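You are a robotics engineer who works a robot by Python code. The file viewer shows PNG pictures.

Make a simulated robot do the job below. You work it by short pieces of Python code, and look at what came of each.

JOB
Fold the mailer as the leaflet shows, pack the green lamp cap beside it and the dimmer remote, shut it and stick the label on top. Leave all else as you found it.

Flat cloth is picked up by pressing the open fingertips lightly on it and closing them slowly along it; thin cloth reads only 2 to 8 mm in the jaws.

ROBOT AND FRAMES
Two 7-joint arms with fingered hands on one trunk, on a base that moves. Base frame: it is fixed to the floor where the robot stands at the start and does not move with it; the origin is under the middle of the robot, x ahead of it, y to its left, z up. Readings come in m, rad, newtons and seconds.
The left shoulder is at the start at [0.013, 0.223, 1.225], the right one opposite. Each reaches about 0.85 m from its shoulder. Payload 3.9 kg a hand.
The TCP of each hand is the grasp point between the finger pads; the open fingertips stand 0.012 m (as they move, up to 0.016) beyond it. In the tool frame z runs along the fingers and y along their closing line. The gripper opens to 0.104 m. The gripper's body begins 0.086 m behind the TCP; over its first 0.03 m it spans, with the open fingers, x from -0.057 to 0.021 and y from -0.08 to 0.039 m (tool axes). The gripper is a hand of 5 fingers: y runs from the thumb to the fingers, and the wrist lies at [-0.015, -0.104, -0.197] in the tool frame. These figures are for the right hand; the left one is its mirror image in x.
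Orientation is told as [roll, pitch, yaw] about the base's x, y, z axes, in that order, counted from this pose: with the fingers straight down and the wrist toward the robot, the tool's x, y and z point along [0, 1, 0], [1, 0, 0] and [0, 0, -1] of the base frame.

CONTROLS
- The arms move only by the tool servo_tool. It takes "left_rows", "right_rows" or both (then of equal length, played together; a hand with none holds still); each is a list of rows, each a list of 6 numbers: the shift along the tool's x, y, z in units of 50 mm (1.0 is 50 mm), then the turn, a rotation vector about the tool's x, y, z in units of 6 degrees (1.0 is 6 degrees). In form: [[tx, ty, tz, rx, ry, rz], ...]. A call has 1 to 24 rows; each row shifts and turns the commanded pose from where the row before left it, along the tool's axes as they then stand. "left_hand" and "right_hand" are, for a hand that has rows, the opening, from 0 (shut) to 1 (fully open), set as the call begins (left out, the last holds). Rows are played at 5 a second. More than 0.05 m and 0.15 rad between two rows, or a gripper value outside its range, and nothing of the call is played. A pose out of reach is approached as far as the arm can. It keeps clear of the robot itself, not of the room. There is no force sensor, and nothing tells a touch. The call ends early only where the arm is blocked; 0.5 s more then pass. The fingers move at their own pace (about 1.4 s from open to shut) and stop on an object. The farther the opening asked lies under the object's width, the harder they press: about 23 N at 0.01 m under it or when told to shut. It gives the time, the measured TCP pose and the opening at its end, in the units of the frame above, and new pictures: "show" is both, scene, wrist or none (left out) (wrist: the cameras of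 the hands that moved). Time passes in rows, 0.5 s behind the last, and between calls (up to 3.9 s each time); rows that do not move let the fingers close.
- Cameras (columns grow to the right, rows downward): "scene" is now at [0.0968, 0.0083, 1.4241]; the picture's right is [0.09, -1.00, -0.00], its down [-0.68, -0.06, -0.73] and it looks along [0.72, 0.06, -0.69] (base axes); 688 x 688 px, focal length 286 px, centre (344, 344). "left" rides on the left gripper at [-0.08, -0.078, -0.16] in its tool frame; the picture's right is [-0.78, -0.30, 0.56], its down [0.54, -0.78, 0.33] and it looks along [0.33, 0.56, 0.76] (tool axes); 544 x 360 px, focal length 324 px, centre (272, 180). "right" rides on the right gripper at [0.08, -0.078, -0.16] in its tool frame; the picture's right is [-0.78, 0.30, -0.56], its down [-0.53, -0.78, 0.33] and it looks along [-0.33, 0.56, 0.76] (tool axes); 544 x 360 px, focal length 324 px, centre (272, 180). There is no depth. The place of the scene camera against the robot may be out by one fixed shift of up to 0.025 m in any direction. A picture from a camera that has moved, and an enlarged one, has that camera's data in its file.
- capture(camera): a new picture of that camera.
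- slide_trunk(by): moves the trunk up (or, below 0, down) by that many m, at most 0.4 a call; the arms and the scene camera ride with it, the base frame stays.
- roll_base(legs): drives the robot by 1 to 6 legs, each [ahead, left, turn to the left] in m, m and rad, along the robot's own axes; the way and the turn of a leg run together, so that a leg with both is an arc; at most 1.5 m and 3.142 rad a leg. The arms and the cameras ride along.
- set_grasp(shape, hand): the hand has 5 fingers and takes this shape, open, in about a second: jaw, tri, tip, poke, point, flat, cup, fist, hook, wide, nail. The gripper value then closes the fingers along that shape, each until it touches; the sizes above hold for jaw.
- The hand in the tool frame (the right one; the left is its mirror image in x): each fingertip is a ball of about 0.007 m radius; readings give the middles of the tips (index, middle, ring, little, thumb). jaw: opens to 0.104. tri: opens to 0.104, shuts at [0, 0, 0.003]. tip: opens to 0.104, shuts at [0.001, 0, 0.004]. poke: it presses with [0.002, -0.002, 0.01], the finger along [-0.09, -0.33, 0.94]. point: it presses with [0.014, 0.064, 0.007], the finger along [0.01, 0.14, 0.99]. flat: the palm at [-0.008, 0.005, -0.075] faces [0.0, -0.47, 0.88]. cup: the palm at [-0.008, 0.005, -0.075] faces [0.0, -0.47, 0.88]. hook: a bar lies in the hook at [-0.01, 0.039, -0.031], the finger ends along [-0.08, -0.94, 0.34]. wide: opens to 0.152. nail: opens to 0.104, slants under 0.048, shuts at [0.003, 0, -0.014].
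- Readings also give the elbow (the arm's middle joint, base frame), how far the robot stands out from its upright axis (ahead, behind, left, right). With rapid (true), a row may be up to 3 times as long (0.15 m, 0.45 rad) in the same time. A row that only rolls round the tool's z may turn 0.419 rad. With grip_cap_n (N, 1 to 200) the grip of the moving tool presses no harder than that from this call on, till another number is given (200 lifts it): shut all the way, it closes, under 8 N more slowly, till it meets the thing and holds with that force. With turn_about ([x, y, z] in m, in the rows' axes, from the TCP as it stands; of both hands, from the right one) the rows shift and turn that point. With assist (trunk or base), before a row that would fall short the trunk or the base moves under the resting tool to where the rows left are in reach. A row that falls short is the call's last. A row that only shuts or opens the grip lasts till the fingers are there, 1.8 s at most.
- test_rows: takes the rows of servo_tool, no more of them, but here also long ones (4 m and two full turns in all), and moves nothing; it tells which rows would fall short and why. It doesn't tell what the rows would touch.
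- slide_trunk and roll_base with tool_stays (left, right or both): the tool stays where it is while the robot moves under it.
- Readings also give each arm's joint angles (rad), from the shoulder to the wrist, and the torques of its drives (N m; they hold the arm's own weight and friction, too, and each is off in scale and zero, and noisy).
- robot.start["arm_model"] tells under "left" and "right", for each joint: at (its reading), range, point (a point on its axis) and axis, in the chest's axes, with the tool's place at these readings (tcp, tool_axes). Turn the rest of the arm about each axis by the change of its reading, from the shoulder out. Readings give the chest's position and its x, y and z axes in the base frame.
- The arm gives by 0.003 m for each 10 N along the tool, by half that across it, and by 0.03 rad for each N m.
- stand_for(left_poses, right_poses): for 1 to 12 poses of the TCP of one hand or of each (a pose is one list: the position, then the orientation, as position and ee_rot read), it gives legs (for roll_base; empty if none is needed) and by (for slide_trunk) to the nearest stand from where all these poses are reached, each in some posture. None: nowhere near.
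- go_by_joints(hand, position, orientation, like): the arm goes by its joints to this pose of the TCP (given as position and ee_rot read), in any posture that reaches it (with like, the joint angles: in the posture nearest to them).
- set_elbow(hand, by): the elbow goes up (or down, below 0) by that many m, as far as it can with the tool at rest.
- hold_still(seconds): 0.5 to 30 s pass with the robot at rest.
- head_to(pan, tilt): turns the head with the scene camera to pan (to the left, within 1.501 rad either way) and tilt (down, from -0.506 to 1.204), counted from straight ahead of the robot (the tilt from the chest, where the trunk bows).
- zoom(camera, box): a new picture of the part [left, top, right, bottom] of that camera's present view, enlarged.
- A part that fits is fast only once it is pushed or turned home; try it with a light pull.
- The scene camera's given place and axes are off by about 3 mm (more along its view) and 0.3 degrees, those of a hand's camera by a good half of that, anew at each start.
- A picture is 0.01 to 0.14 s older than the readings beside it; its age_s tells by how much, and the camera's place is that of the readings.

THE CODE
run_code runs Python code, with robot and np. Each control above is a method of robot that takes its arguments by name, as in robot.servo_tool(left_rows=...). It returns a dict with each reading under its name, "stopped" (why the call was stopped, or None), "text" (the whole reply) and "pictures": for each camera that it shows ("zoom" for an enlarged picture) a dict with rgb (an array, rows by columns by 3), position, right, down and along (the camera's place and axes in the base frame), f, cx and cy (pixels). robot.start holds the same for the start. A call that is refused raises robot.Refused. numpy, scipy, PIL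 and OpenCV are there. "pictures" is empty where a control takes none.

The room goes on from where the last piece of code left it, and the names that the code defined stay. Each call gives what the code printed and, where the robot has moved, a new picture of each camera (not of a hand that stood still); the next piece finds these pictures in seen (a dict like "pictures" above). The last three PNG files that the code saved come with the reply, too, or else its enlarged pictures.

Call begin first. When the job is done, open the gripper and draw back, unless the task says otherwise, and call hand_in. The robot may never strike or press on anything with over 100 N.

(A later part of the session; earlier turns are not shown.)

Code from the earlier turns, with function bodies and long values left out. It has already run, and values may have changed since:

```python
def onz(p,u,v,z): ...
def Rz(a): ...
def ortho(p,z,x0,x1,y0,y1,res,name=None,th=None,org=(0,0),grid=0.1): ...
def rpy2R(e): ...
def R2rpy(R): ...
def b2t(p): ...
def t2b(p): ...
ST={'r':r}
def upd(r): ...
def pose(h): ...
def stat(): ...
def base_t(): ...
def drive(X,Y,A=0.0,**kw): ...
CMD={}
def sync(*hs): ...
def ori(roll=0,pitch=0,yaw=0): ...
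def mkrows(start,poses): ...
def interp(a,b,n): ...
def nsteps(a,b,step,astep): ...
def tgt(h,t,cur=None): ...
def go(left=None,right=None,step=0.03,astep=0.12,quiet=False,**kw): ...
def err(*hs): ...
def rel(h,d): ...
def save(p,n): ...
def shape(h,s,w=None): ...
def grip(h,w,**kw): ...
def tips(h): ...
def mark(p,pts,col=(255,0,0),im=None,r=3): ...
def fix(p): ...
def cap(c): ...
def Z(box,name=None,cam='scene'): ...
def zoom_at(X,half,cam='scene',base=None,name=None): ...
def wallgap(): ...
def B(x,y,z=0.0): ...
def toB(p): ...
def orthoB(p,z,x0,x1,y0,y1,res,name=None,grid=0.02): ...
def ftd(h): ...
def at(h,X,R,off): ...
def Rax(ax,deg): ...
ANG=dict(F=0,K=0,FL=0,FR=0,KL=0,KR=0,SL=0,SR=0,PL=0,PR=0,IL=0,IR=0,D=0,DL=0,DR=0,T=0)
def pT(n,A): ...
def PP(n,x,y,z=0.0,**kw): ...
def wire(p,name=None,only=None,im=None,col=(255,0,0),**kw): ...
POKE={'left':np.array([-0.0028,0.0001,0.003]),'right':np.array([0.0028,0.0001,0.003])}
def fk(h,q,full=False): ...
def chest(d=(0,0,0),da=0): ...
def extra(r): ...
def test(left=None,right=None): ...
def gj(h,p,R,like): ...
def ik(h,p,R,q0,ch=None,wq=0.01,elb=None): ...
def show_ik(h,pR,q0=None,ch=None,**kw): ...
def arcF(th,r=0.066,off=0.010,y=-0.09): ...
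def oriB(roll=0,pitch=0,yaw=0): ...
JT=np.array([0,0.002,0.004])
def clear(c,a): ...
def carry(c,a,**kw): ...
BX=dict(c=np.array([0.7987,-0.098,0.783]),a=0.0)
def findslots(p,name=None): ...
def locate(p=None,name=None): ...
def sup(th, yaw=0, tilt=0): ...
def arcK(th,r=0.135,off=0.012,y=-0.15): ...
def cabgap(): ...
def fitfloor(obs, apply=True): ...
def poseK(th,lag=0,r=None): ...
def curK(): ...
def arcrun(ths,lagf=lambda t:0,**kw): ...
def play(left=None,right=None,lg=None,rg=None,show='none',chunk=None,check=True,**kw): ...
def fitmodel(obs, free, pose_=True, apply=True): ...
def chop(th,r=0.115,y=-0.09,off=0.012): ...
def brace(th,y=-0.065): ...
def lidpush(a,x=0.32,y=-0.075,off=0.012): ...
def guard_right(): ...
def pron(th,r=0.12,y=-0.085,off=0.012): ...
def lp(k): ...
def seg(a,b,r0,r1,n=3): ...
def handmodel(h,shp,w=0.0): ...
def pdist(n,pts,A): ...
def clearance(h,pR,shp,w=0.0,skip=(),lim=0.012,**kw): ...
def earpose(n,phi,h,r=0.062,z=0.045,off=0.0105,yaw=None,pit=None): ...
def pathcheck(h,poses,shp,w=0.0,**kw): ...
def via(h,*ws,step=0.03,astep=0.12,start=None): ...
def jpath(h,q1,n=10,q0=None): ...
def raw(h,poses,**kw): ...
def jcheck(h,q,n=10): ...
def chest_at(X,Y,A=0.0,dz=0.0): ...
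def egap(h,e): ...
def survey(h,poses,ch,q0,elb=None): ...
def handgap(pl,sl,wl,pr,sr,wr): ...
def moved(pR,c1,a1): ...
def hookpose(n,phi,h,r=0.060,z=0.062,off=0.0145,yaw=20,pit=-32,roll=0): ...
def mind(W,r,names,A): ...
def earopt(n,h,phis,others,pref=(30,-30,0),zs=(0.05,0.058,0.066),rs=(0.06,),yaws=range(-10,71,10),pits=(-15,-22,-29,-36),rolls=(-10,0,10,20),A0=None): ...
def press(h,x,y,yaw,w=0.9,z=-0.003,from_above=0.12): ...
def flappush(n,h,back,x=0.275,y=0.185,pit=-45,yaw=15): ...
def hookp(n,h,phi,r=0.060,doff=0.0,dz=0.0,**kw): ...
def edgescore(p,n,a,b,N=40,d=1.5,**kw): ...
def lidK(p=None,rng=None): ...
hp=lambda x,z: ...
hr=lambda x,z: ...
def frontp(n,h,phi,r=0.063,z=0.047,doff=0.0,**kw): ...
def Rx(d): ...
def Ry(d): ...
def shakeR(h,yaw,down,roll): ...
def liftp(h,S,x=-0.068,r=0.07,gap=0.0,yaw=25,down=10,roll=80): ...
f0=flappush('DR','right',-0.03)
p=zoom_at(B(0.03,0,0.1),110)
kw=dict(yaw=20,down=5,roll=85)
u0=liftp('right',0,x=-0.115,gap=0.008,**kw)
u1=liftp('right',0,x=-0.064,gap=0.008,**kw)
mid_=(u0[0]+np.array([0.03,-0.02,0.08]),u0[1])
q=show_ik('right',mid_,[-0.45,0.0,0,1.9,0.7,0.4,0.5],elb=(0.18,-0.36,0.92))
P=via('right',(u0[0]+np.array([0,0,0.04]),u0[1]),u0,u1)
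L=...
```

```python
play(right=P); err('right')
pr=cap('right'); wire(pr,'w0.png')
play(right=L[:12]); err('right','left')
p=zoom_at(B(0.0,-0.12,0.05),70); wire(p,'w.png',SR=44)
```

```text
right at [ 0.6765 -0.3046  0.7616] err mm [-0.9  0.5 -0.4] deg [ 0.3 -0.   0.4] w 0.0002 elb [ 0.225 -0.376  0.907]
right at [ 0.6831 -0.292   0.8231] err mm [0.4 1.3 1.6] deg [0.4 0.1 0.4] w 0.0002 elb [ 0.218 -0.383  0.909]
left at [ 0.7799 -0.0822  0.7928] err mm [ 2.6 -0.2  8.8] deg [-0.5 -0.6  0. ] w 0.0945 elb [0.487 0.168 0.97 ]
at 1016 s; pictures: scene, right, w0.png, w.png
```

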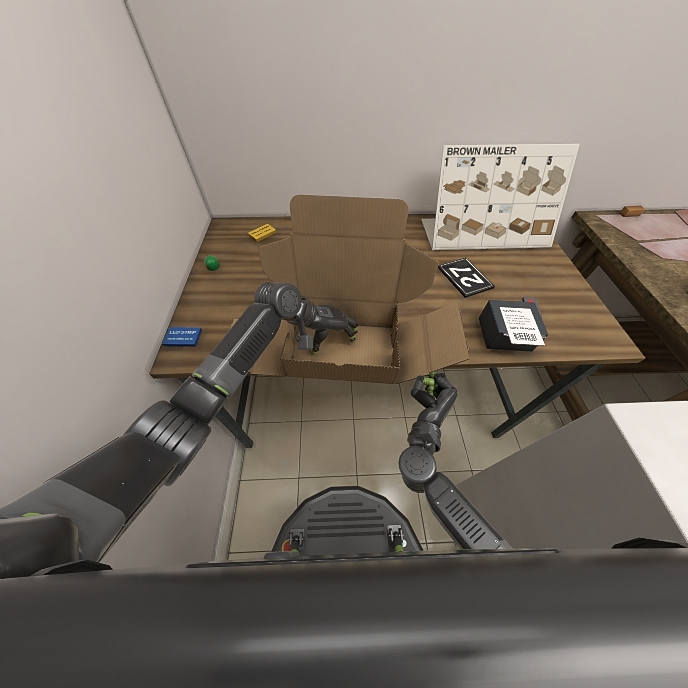

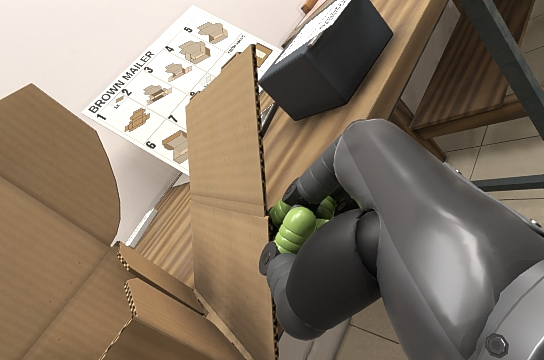

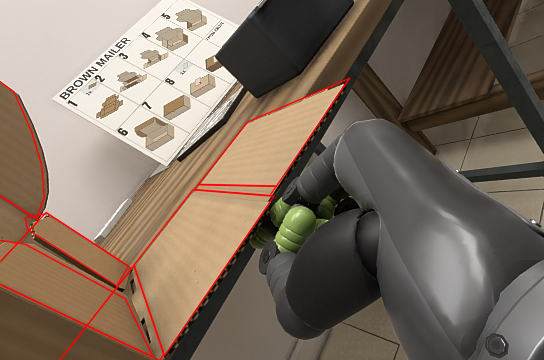

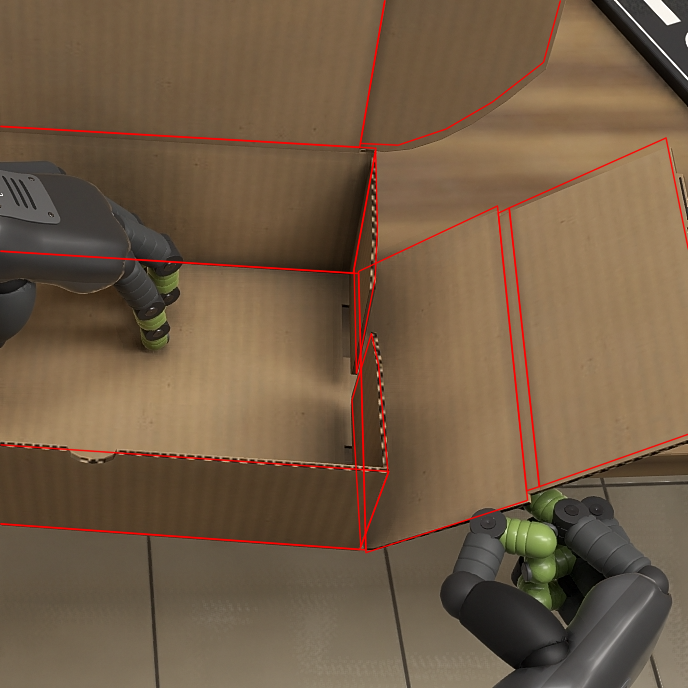

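```python
play(right=L[12:]); err('right','left')
p=zoom_at(B(0.0,-0.10,0.08),70); wire(p,'w.png',SR=88); save(p,'z.png')
```

```text
right at [ 0.6874 -0.2499  0.8522] err mm [-0.4 -1.1  2.1] deg [0.3 0.  0.3] w 0.0002 elb [ 0.239 -0.383  0.904]
left at [ 0.78   -0.0823  0.7927] err mm [ 2.7 -0.3  8.7] deg [-0.6 -0.7 -0. ] w 0.0936 elb [0.488 0.168 0.971]
at 1018 s; pictures: scene, right, w.png, z.png
```

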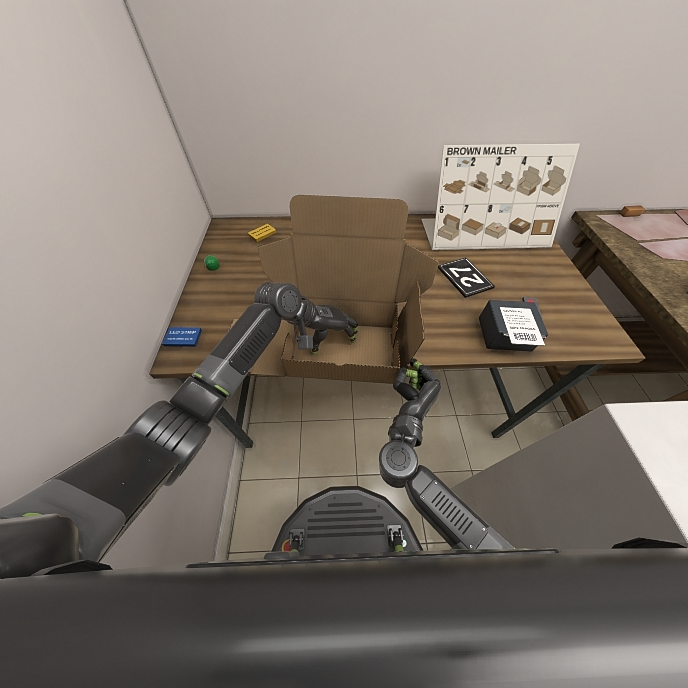

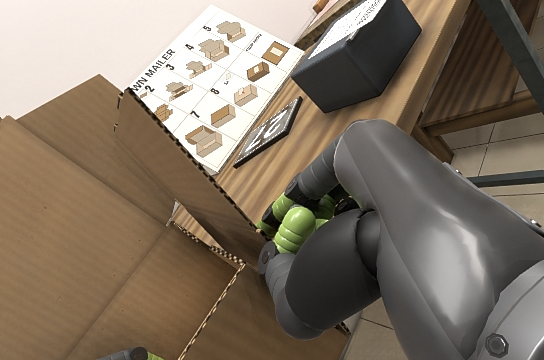

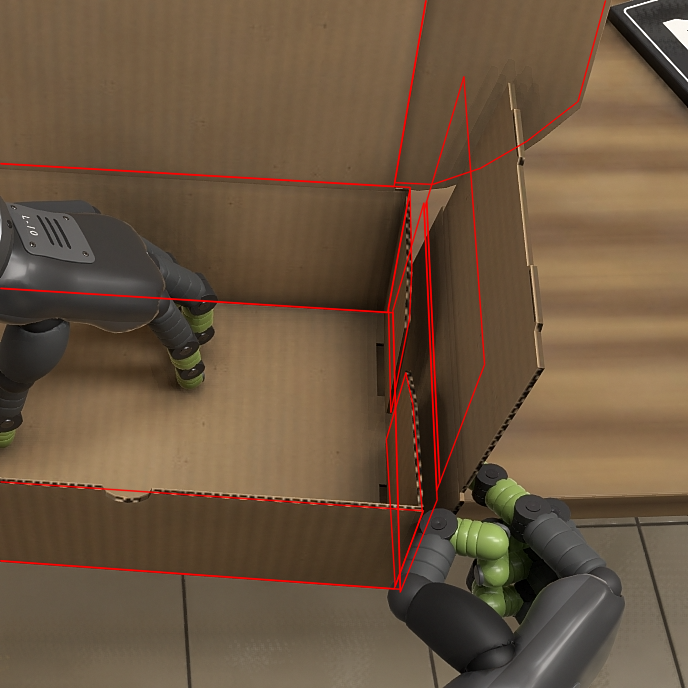

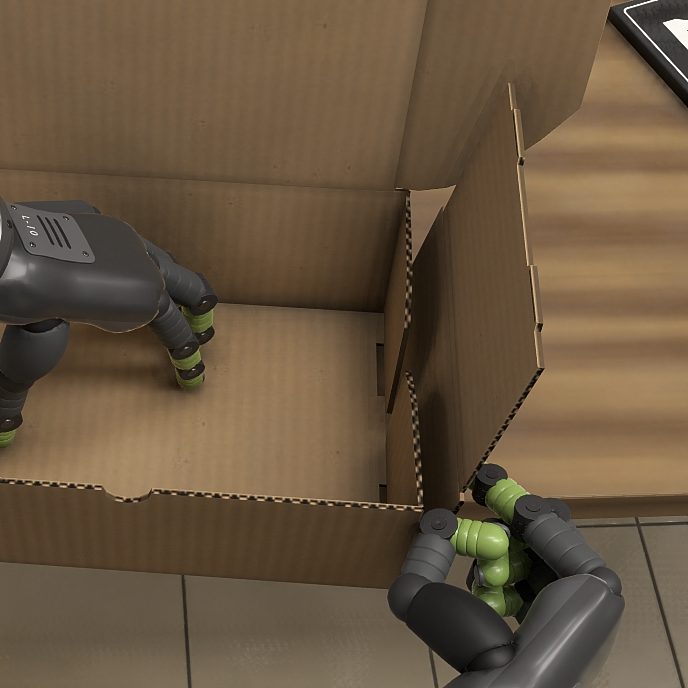

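```python
ANG['SR']=80
fitmodel([(p,541,370,'IR',-0.082,-0.317),(p,511,84,'IR',0.082,-0.317),(p,443,207,'SR',0.089,-0.2245)],['SR'],pose_=False)
print(ftd('right').round(4), toB(tips('right')[0]).round(4))
play(right=[liftp('right',S,x=-0.060,**kw) for S in (91,94,96)]); err('right','left')
print(ftd('right').round(4), toB(tips('right')[0]).round(4))
p=zoom_at(B(0.0,-0.10,0.08),70); wire(p,'w.png',SR=88); save(p,'z.png')
```

```text
c [ 0.7673 -0.1078  0.783 ] a -0.1136 {'SR': np.float64(81.0)} res [0.6 0.5 1. ]
[[ 0.0017  0.0041  0.0043]
 [-0.0092 -0.004  -0.0474]
 [-0.0251 -0.0067 -0.055 ]
 [-0.0366 -0.0089 -0.0613]
 [ 0.0049 -0.0029 -0.041 ]] [-0.0577 -0.1525  0.0708]
right at [ 0.6889 -0.2398  0.8517] err mm [-0.  -0.7  0.5] deg [0.3 0.  0.3] w 0.0002 elb [ 0.246 -0.376  0.906]
left at [ 0.7802 -0.0823  0.7927] err mm [ 2.8 -0.4  8.7] deg [-0.6 -0.7 -0. ] w 0.0947 elb [0.484 0.169 0.967]
[[ 0.0033  0.0005  0.0024]
 [-0.0092 -0.004  -0.0474]
 [-0.0251 -0.0067 -0.055 ]
 [-0.0366 -0.0089 -0.0613]
 [ 0.0049 -0.0029 -0.041 ]] [-0.0603 -0.1394  0.0718]
at 1019 s; pictures: scene, right, w.png, z.png
```

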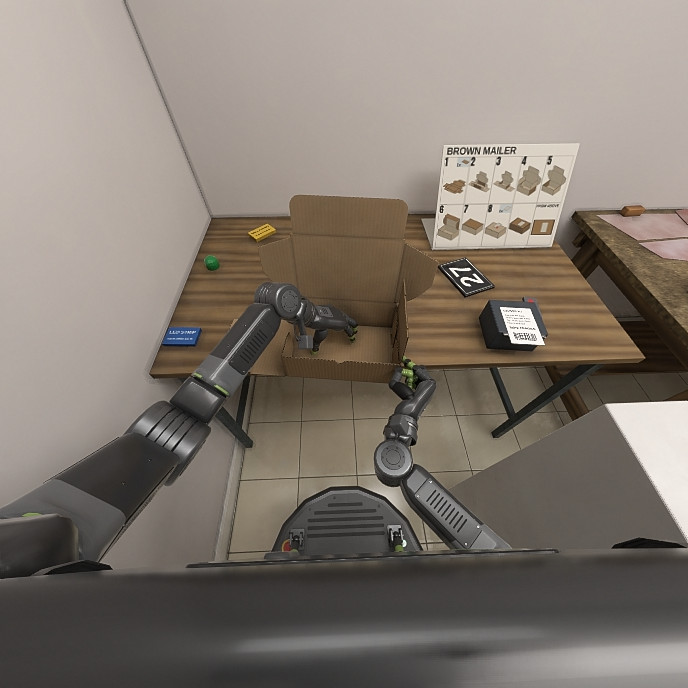

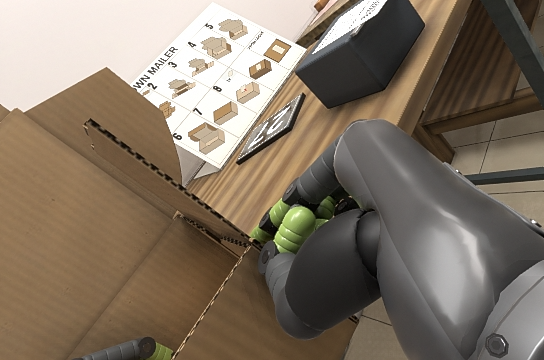

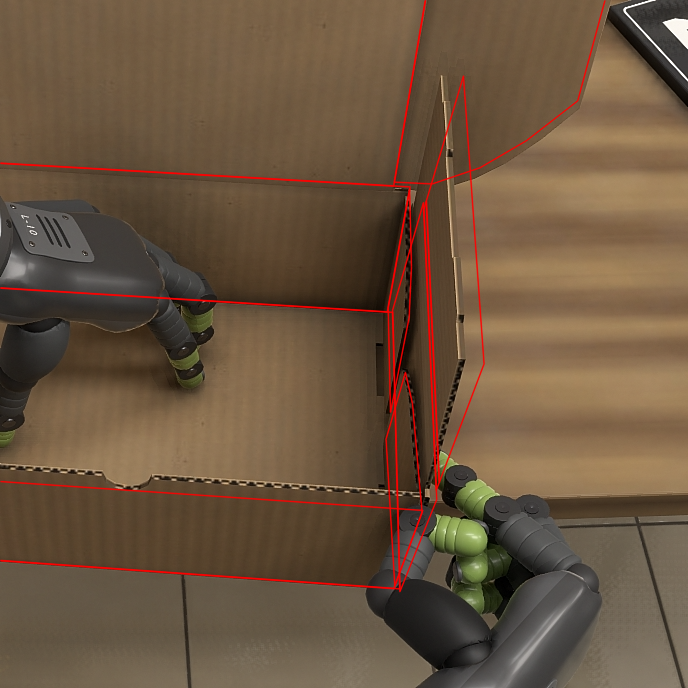

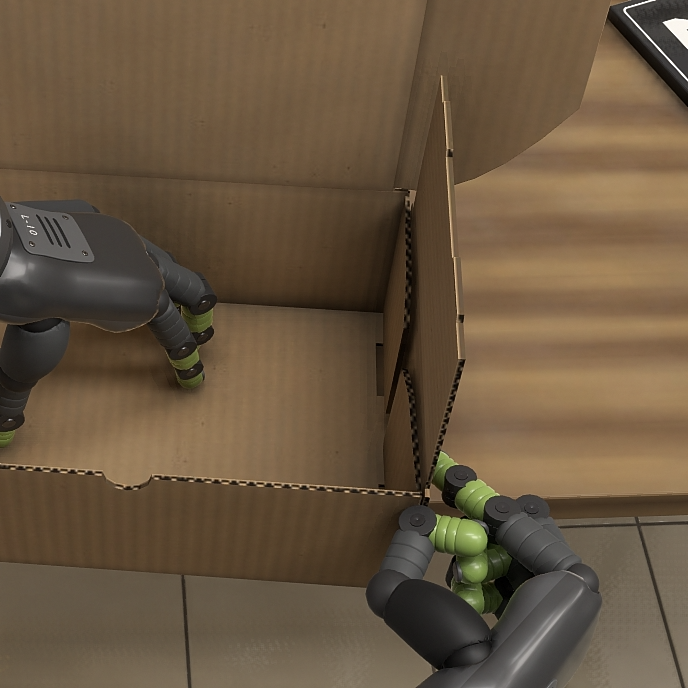

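```python
play(right=[liftp('right',S,x=-0.060,**kw) for S in np.arange(90,34,-5)]); err('right','left')
go(right=rel('right',(-0.045,-0.01,0.0)),quiet=True)
p=zoom_at(B(0.0,-0.10,0.08),80); wire(p,'w.png',SR=55,F=87)
```

```text
right at [ 0.6815 -0.2974  0.812 ] err mm [-0.5  1.5 -0. ] deg [0.3 0.  0.3] w 0.0002 elb [ 0.239 -0.414  0.912]
left at [ 0.7802 -0.082   0.7927] err mm [ 2.9 -0.1  8.7] deg [-0.6 -0.7 -0. ] w 0.0921 elb [0.484 0.169 0.967]
right elbow gap 0.051 -> 0.051 [ 0.207 -0.434  0.927]
at 1024 s; pictures: scene, right, left, w.png
```

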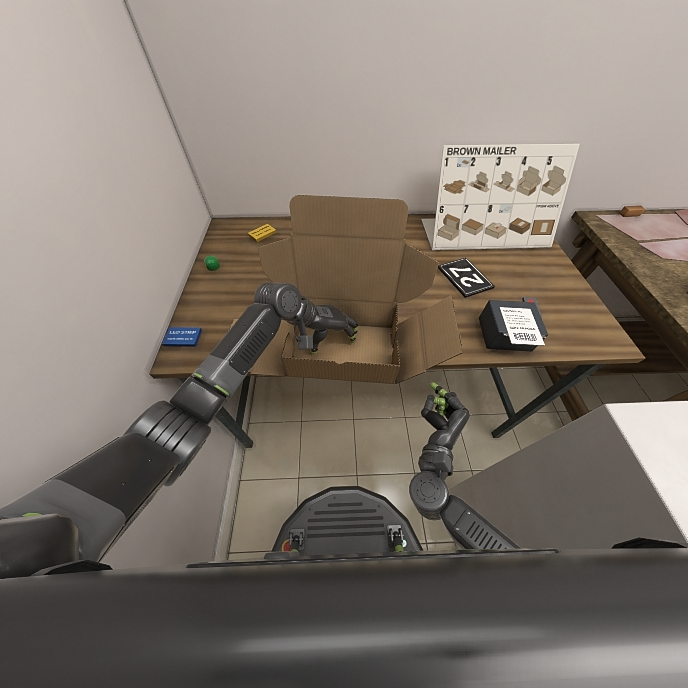

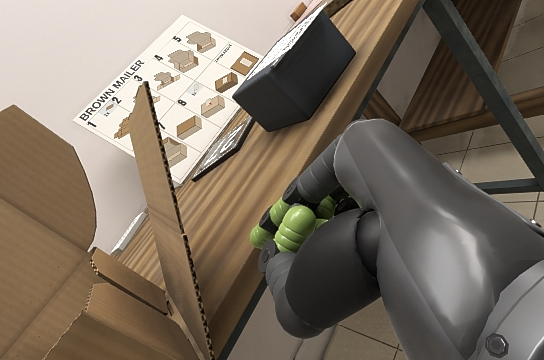

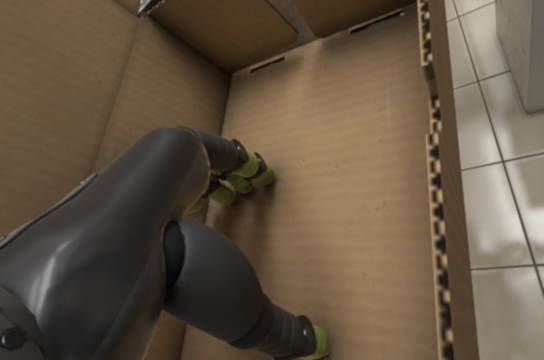

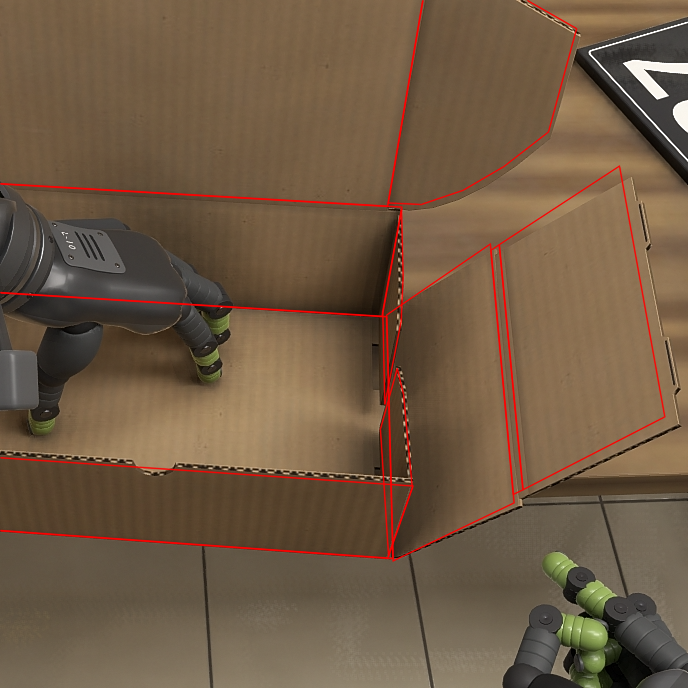

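```python
ANG.update(SR=52,F=89)
go(right=rel('right',(-0.01,0.02,0.07)))
tp=(np.array([0.66,-0.30,1.02]),ori(0,-30,30))
q=show_ik('right',tp,[0.0,0.1,0,2.2,0.6,-1.0,-0.1])
print(pathcheck('right',jpath('right',q),'poke',lim=0.04))
gj('right',tp[0],tp[1],q); shape('right','jaw',0.3); stat()
```

```text
right elbow gap 0.051 -> 0.053 [ 0.2   -0.432  0.925]
right elbow gap 0.053 -> 0.051 [ 0.192 -0.434  0.93 ]
right at [ 0.626  -0.2885  0.8815] err mm [-1.1  0.4 -0.5] deg [0.4 0.2 0.3] w 0.0002 elb [ 0.186 -0.428  0.931]
right q [-0.02  0.41  0.18  2.46  0.84 -1.25 -0.16] err 0.0 0.0 elbow [ 0.295 -0.46   0.925] wrist [ 0.504 -0.407  1.139]
{'PR': 39, 'IR': 16}
STOPPED: stopped (right hand): the arm was blocked; the commanded pose is now the measured one
{'stopped (right hand)': 'the arm was blocked; the commanded pose is now the measured one'}
STOPPED: stopped (right hand): the arm was blocked; the commanded pose is now the measured one
right elbow gap -0.039 -> -0.041 [ 0.247 -0.538  0.974]
Traceback (most recent call last):
  File "code14", line 4, in shape
    if w is not None: grip(h,w)
                      ~~~~^^^^^
  File "code14", line 6, in grip
    return play(**{h:[CMD[h]],('lg' if h=='left' else 'rg'):w},**kw)
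  File "code75", line 47, in play
    if 'right' in P: guard_right()
                     ~~~~~~~~~~~^^
  File "code86", line 7, in guard_right
    if cabgap()<0.025: raise RuntimeError('elbow near cabinet')
                       ^^^^^^^^^^^^^^^^^^^^^^^^^^^^^^^^^^^^^^^^
RuntimeError: elbow near cabinet
at 1034 s; pictures: scene, right
```

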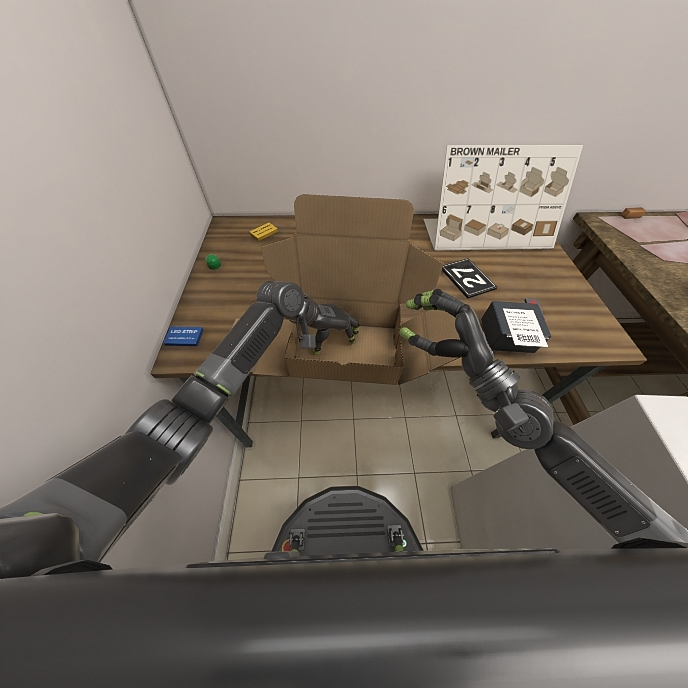

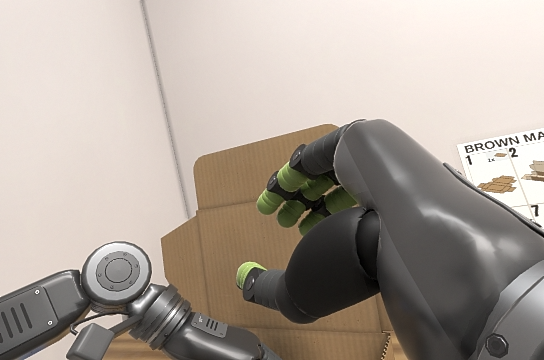

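```python
stat(); r=ST['r']; print(r['text'][:1500])
print(np.round(r['right_joint torques'],1))
err('left')
q0=np.array(r['right_joint angles']); c,C=chest()
P,RR,pts=fk('right',q0,True); print((pts@C.T+c).round(3))
```

```text
left p [ 0.7819 -0.0783  0.7935] rpy [  0.   -1.  -68.7] w 0.0945 jaw elb [0.485 0.162 0.97 ] q [0.628, 0.178, -0.632, 1.276, 0.888, -1.187, -0.716]
right p [ 0.6611 -0.2048  1.0354] rpy [ 71.2 -43.2 -17.5] w 0.0314 jaw elb [ 0.247 -0.538  0.974] q [-0.209, 0.717, -0.337, 2.241, 1.168, 0.126, 0.176]
base [ 0.2749 -0.1079] -0.003 chest [ 0.251  -0.0934  1.2249] t 1033.6 out [0.576, 0.341, 0.352, 0.504] trunk [-0.34, 0.052]
time_s: 1033.6
left_position: [0.7424, -0.2575, 0.7935]
left_ee_rot: [0.0, -0.017, -1.433]
left_width: 0.0945
left_shape: jaw
left_fingertips: [[-0.0063, 0.0479, 0.0053], [0.011, 0.0534, 0.0041], [0.0284, 0.0542, 0.0001], [0.0431, 0.0525, -0.0175], [-0.0015, -0.0532, 0.0044]]
left_joint angles: [0.628, 0.178, -0.632, 1.276, 0.888, -1.187, -0.716]
left_joint torques: [12.37, -0.68, 1.77, 5.67, 0.06, 0.67, -0.02]
left_elbow: [0.5096, 0.045, 0.9699]
right_position: [0.5956, -0.3525, 1.0354]
right_ee_rot: [1.242, -0.754, -0.54]
right_width: 0.0314
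right_shape: jaw
right_fingertips: [[0.0066, 0.0226, 0.0041], [-0.0108, 0.0229, 0.0044], [-0.0272, 0.0228, -0.0002], [-0.044, 0.0243, -0.0118], [0.0005, -0.0239, 0.0033]]
right_joint angles: [-0.209, 0.717, -0.337, 2.241, 1.168, 0.126, 0.176]
right_joint torques: [-1.1, 9.23, 3.7, 5.45, -0.2, 1.1, 0.01]
right_elbow: [0.1158, -0.5809, 0.9738]
right hand out of reach, approached as far as the arm can: row 1
trunk travel left (down, up): [-0.34, 0.052]
robot x, y, heading: [0.2424, -0.1687, -0.237]
stands out: [0.576, 0.341, 0.352, 0.504]
chest position: [0.2225, -0.1491, 1.2249]
chest axes: [[0.9717, -0.236, -0.0137], [0.2359, 0.9717, -0.0082], [0.0153, 0.0047, 0.9999]]
head pan, tilt: [-0.03, 0.949]
stopped (right hand): the arm was blocked; the commanded pose is now the measured one
[-1.1  9.2  3.7  5.4 -0.2  1.1  0. ]
left at [ 0.7819 -0.0783  0.7935] err mm [4.6 3.6 9.5] deg [-0.9 -0.4 -0.2] w 0.0945 elb [0.485 0.162 0.97 ]
[[ 0.29  -0.247  1.226]
 [ 0.29  -0.316  1.227]
 [ 0.273 -0.381  1.155]
 [ 0.252 -0.528  0.979]
 [ 0.337 -0.478  0.975]
 [ 0.499 -0.354  1.   ]
 [ 0.544 -0.325  1.012]]
at 1034 s; pictures: none, as the robot has not moved
```

```python
r=upd(robot.slide_trunk(by=0.05,tool_stays='left')); print(r.get('stopped'),extra(r)); stat(); print(cabgap(),np.round(r['right_joint torques'],1))
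```

```text
STOPPED: the arm was blocked; the commanded pose is now the measured one
the arm was blocked; the commanded pose is now the measured one {}
left p [ 0.7801 -0.0788  0.7945] rpy [  0.   -0.9 -68.7] w 0.0943 jaw elb [0.487 0.165 0.973] q [0.628, 0.182, -0.635, 1.283, 0.888, -1.187, -0.71]
right p [ 0.6627 -0.2045  1.0381] rpy [ 71.2 -43.4 -17.7] w 0.0314 jaw elb [ 0.248 -0.536  0.976] q [-0.211, 0.716, -0.33, 2.246, 1.171, 0.119, 0.176]
base [ 0.2748 -0.1079] -0.005 chest [ 0.2512 -0.0923  1.2247] t 1034.4 out [0.575, 0.341, 0.354, 0.502] trunk [-0.34, 0.052]
-0.038089903690848734 [-0.7 10.8  2.1  5.1 -0.1  1.  -0. ]
at 1034 s; pictures: scene
```

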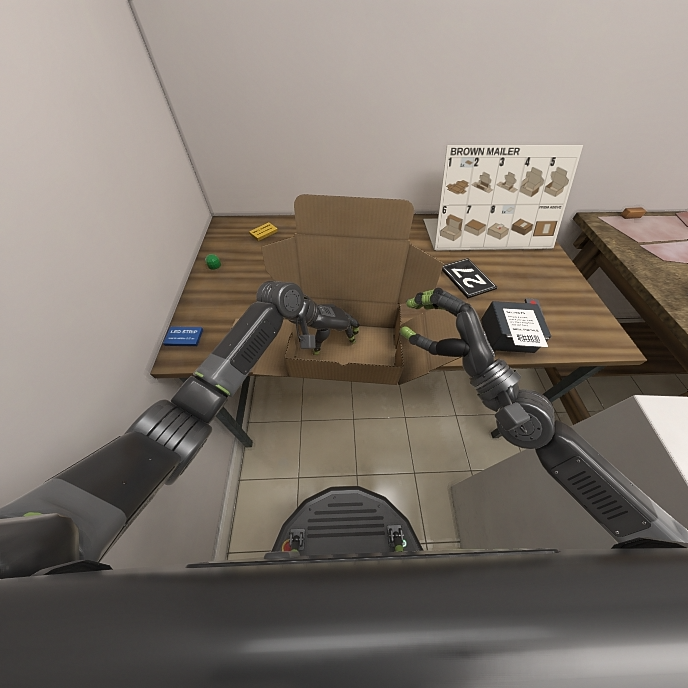

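```python
sync('right')
raw('right',via('right',rel('right',(0.015,0.015,0.015))))
stat(); print(cabgap(),np.round(ST['r']['right_joint torques'],1))
```

```text
STOPPED: stopped in row 1 (right hand): the arm was blocked; the commanded pose is now the measured one
stopped stopped in row 1 (right hand): the arm was blocked; the commanded pose is now the measured one {'stopped in row 1 (right hand)': 'the arm was blocked; the commanded pose is now the measured one'}
left p [ 0.7802 -0.0791  0.7951] rpy [  0.   -0.9 -68.7] w 0.0944 jaw elb [0.488 0.165 0.971] q [0.627, 0.183, -0.635, 1.288, 0.888, -1.189, -0.709]
right p [ 0.6614 -0.2068  1.0379] rpy [ 71.3 -43.3 -17.8] w 0.0314 jaw elb [ 0.246 -0.538  0.975] q [-0.213, 0.719, -0.326, 2.25, 1.173, 0.119, 0.176]
base [ 0.2747 -0.1079] -0.005 chest [ 0.2513 -0.0945  1.2254] t 1035.1 out [0.575, 0.341, 0.354, 0.504] trunk [-0.34, 0.052]
-0.0400218009088244 [-0.8  7.5  3.5  5.2 -0.3  0.9 -0.1]
at 1035 s; pictures: scene
```

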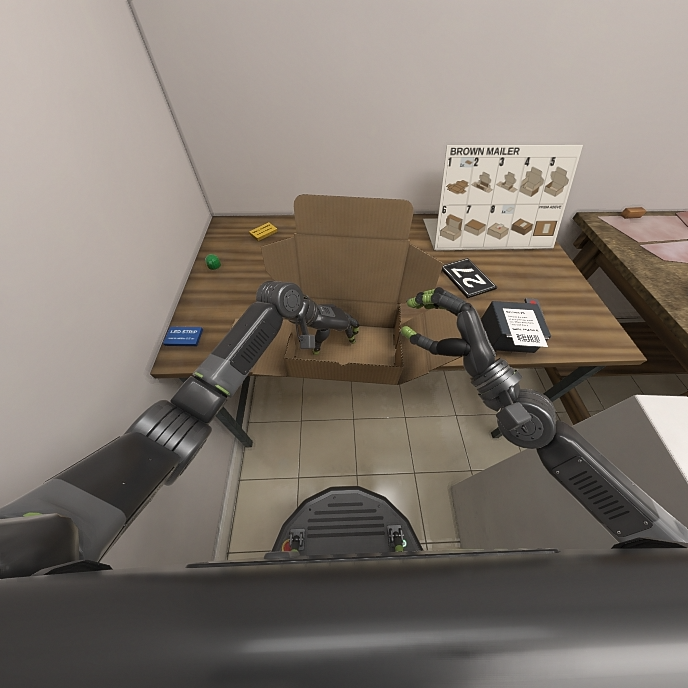

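```python
r=upd(robot.head_to(pan=-1.45,tilt=0.85)); print(r.get('stopped'),extra(r)); stat(); print(np.round(r['right_joint torques'],1))
```

```text
None {}
left p [ 0.7804 -0.0788  0.795 ] rpy [  0.   -1.  -68.7] w 0.0944 jaw elb [0.488 0.165 0.971] q [0.627, 0.183, -0.635, 1.29, 0.888, -1.189, -0.707]
right p [ 0.6617 -0.2047  1.0381] rpy [ 71.1 -43.5 -17.5] w 0.0314 jaw elb [ 0.247 -0.535  0.977] q [-0.213, 0.714, -0.323, 2.251, 1.173, 0.112, 0.173]
base [ 0.2748 -0.1079] -0.005 chest [ 0.2519 -0.0921  1.2262] t 1037.1 out [0.575, 0.34, 0.355, 0.502] trunk [-0.34, 0.052]
[-0.9  7.1  3.3  5.2 -0.3  1.  -0. ]
at 1037 s; pictures: scene
```

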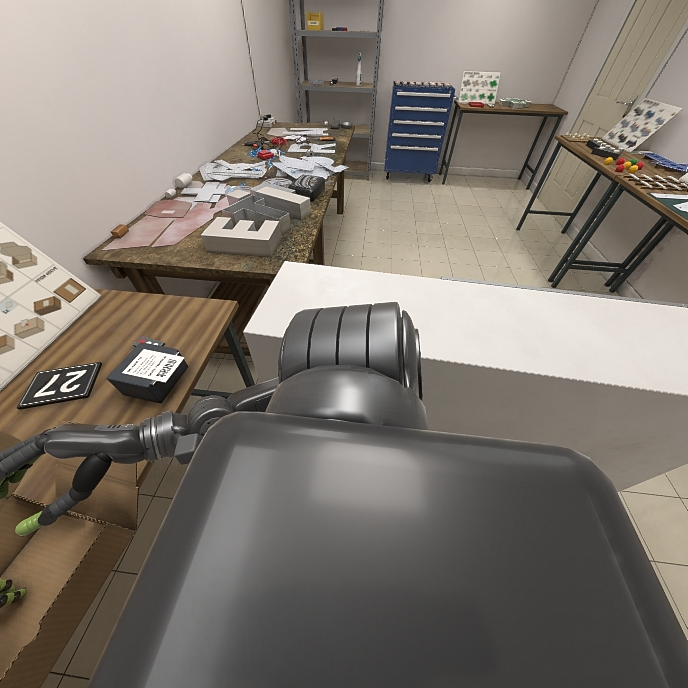

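```python
r=upd(robot.roll_base(legs=[[0,0.03,0]],tool_stays='left')); print(r.get('stopped'),extra(r)); stat(); print(cabgap(),np.round(r['right_joint torques'],1))
```

```text
STOPPED: stopped in leg 1: the robot was blocked; the commanded pose is now the measured one
stopped in leg 1: the robot was blocked; the commanded pose is now the measured one {'stopped in leg 1': 'the robot was blocked; the commanded pose is now the measured one'}
left p [ 0.7805 -0.0802  0.7961] rpy [  0.1  -1.  -68.7] w 0.0944 jaw elb [0.493 0.174 0.971] q [0.637, 0.154, -0.646, 1.264, 0.874, -1.178, -0.698]
right p [ 0.6603 -0.1951  1.0385] rpy [ 70.5 -43.4 -17.2] w 0.0314 jaw elb [ 0.248 -0.519  0.977] q [-0.216, 0.703, -0.311, 2.251, 1.175, 0.089, 0.166]
base [ 0.2737 -0.0916] 0.001 chest [ 0.2479 -0.0833  1.2245] t 1039.2 out [0.574, 0.342, 0.342, 0.502] trunk [-0.34, 0.052]
-0.02473817824275791 [ 3.   0.3  2.3  6.2 -0.1  1.  -0.1]
at 1039 s; pictures: scene, right
```

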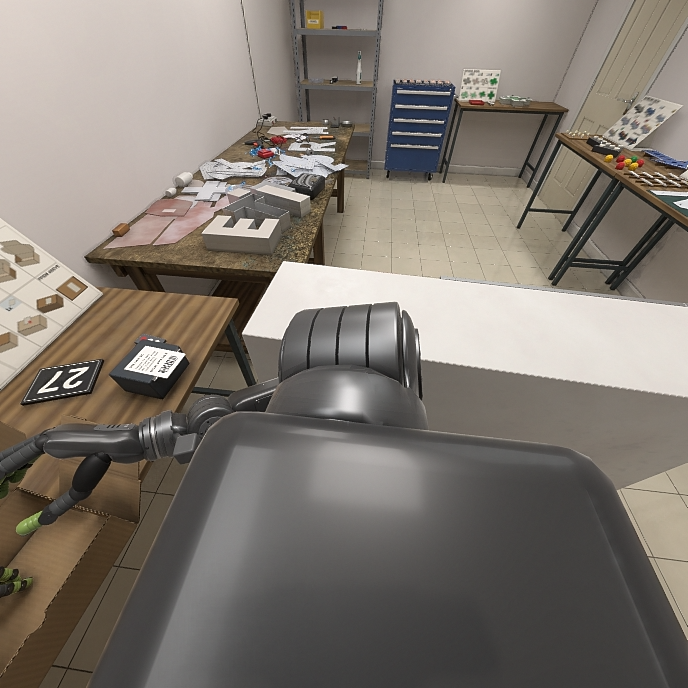

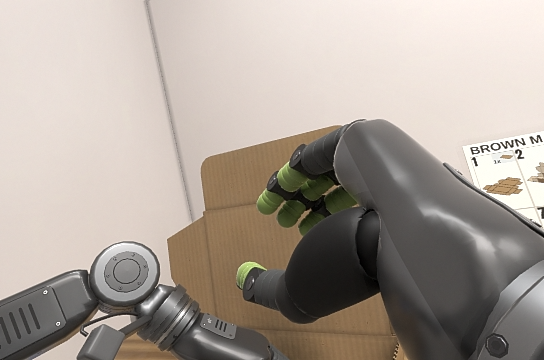

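```python
ps_=cap('scene')
for uv in ((243,332),(280,338),(425,359),(687,395),(283,262),(687,304)): print(uv,b2t(onz(ps_,*uv,0.95)).round(3))
r=upd(robot.slide_trunk(by=0.04)); print(r.get('stopped'),extra(r)); stat(); print(cabgap(),np.round(r['right_joint torques'],1))
```

```text
(243, 332) [ 0.549 -0.586  0.95 ]
(280, 338) [ 0.461 -0.578  0.95 ]
(425, 359) [ 0.144 -0.558  0.95 ]
(687, 395) [-0.353 -0.532  0.95 ]
(283, 262) [ 0.532 -0.874  0.95 ]
(687, 304) [-0.538 -0.826  0.95 ]
None {}
left p [ 0.78   -0.0841  0.8349] rpy [  0.3  -0.6 -68.6] w 0.0937 jaw elb [0.491 0.174 1.014] q [0.644, 0.169, -0.668, 1.253, 0.904, -1.162, -0.696]
right p [ 0.6574 -0.1993  1.0768] rpy [ 70.9 -43.3 -17.5] w 0.0314 jaw elb [ 0.241 -0.506  1.004] q [-0.225, 0.658, -0.288, 2.248, 0.97, 0.044, 0.351]
base [ 0.2737 -0.0919] 0.0 chest [ 0.2447 -0.0915  1.2648] t 1040.4 out [0.574, 0.312, 0.342, 0.496] trunk [-0.38, 0.012]
0.0030155444342465226 [ 2.8  5.2  2.8  6.8 -0.1  1.  -0. ]
at 1040 s; pictures: scene, right, left
```

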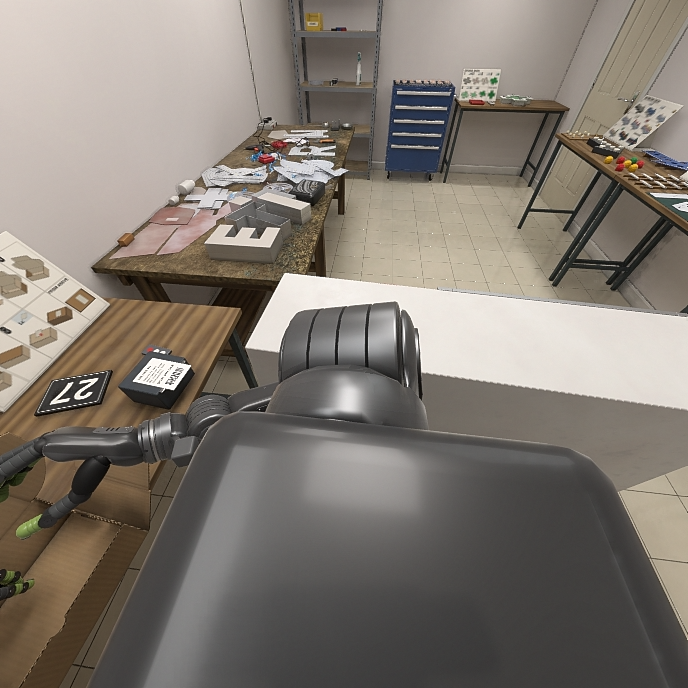

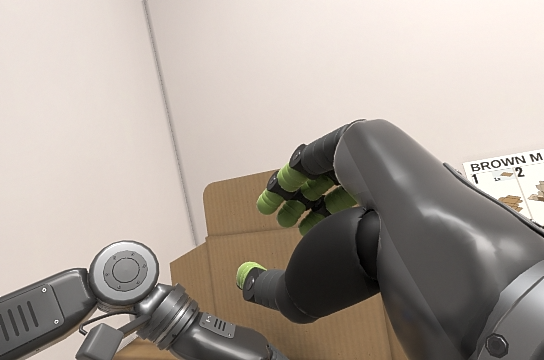

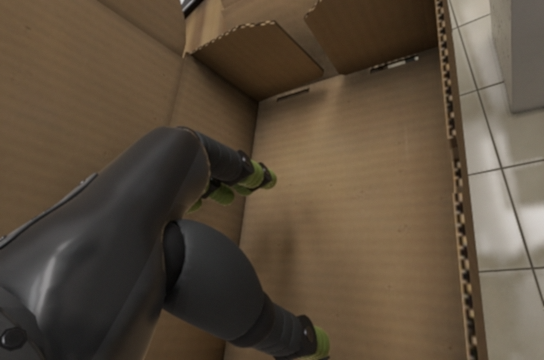

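```python
def cabgap():
    e=b2t(ST['r']['right_elbow']); d=np.array([max(e[0]-0.55,0),max(e[1]+0.563,0),max(e[2]-0.95,0)]); return np.linalg.norm(d)-0.064
def guard_right():
    g=cabgap()
    if g<0.02: print('right elbow gap %.3f'%g,b2t(ST['r']['right_elbow']).round(3))
    if g<0.006: raise RuntimeError('elbow near cabinet')
upd(robot.slide_trunk(by=0.011)); upd(robot.head_to(pan=-0.03,tilt=0.95)); sync(); stat(); print(cabgap())
grip('left',0.4)
for k in range(3):
    raw('right',via('right',rel('right',(0.025,0.0,0.0)))); print(b2t(ST['r']['right_elbow']).round(3),round(cabgap(),3),np.round(ST['r']['right_joint angles'],2))
P=via('right',(np.array([0.78,-0.32,1.07]),ori(0,-25,30))); print(test(right=P),pathcheck('right',P,'jaw',0.3,lim=0.04))
```

```text
left p [ 0.7798 -0.0836  0.8475] rpy [  0.3  -0.6 -68.6] w 0.0937 jaw elb [0.495 0.177 1.027] q [0.649, 0.176, -0.686, 1.248, 0.915, -1.152, -0.691]
right p [ 0.66   -0.1992  1.087 ] rpy [ 70.9 -43.3 -17.5] w 0.0314 jaw elb [ 0.243 -0.506  1.016] q [-0.227, 0.649, -0.284, 2.244, 0.845, 0.04, 0.471]
base [ 0.2737 -0.0919] 0.0 chest [ 0.2444 -0.0915  1.2749] t 1043.2 out [0.574, 0.301, 0.344, 0.494] trunk [-0.391, 0.001]
0.022967119795435517
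[ 0.267 -0.509  1.012] 0.018 [-0.13  0.66 -0.32  2.17  0.86  0.04  0.49]
[ 0.29  -0.505  1.01 ] 0.019 [-0.04  0.65 -0.35  2.11  0.87  0.03  0.51]
[ 0.316 -0.504  1.013] 0.022 [ 0.05  0.64 -0.4   2.04  0.88  0.03  0.52]
{} {}
at 1048 s; pictures: scene, right, left
```

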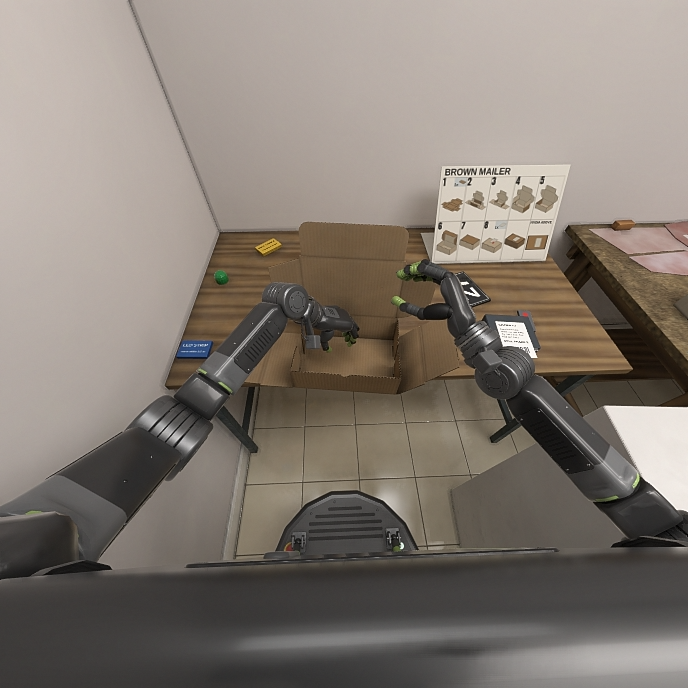

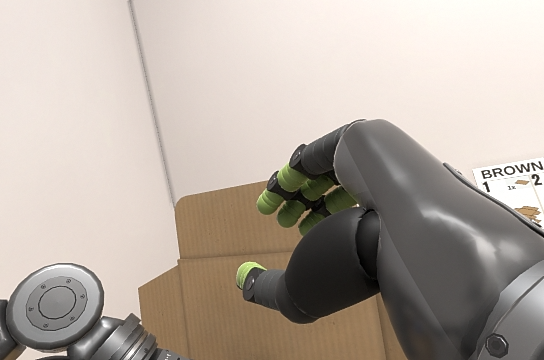

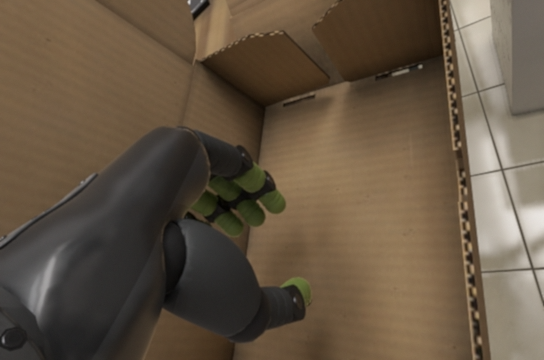

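```python
q0=np.array(ST['r']['right_joint angles']); q1=q0.copy(); q1[5]=-0.5; q1[0]+=0.1
P=jpath('right',q1,8); print(test(right=P),pathcheck('right',P,'jaw',0.3,lim=0.04),P[-1][0]); play(right=P); print(np.round(ST['r']['right_joint angles'],2))
P=via('right',(np.array([0.76,-0.36,1.05]),ori(0,-25,30))); print(test(right=P),pathcheck('right',P,'jaw',0.3,lim=0.04)); play(right=P); stat(); print(cabgap())
p=zoom_at(B(0,0,0.05),115); wire(p,'w.png')
```

```text
{} {} [ 0.7327 -0.1857  1.0184]
right elbow gap 0.018 [ 0.319 -0.509  1.012]
[ 0.2   0.73 -0.5   2.04  0.81 -0.42  0.66]
{} {}
left p [ 0.7815 -0.0849  0.8467] rpy [  0.3  -0.6 -68.6] w 0.0423 jaw elb [0.494 0.176 1.026] q [0.649, 0.178, -0.684, 1.25, 0.916, -1.15, -0.693]
right p [ 0.7571 -0.3612  1.05  ] rpy [  0.3 -24.9  29.7] w 0.0314 jaw elb [ 0.353 -0.621  1.179] q [0.475, 1.232, -0.592, 2.019, 1.117, -0.543, 0.168]
base [ 0.2737 -0.0919] 0.0 chest [ 0.2455 -0.0929  1.2762] t 1058.2 out [0.573, 0.301, 0.344, 0.607] trunk [-0.391, 0.001]
0.16510000000000008
at 1058 s; pictures: scene, right, w.png
```

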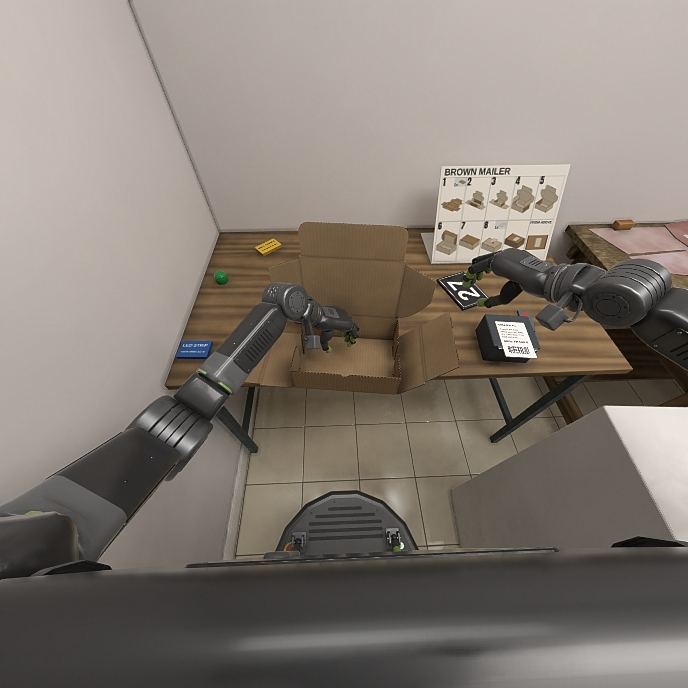

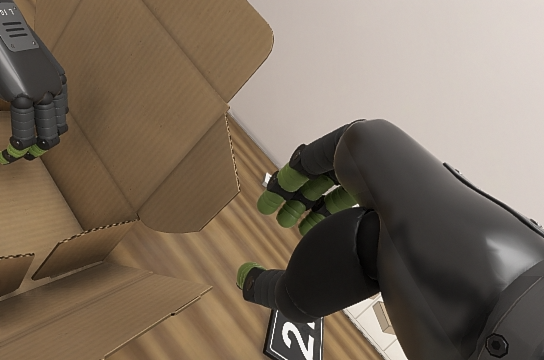

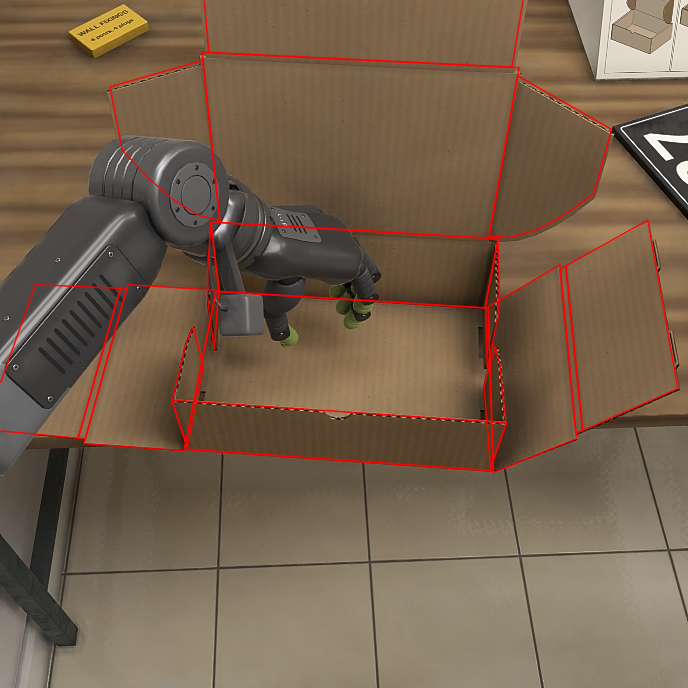

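```python
gl=(B(-0.089,0.01,0.052),oriB(0,0,0))
P=via('left',rel('left',(0,0,0.07)),(gl[0]+np.array([0,0,0.08]),gl[1]),gl); print(pathcheck('left',P,'jaw',0.4))
play(left=P); err('left')
play(left=[CMD['left']]*12,lg=0.0)
c1=np.array([0.770,-0.18,0.783])
go(left=moved(CMD['left'],c1,0.05),step=0.01,astep=0.03)
BX.update(c=c1.copy(),a=0.08)
p=zoom_at(B(0,0,0.05),115); wire(p,'w.png')
```

```text
{}
left at [ 0.6775 -0.0874  0.8357] err mm [-2.4  0.3  0.7] deg [-0.1 -0.1 -0.2] w 0.0423 elb [0.399 0.181 0.972]
left at [ 0.6821 -0.1748  0.8352] err mm [ 1.5 -0.3  0.2] deg [ 0.3 -0.2 -0.4] w 0.0 elb [0.425 0.095 0.982]
at 1071 s; pictures: scene, left, w.png
```

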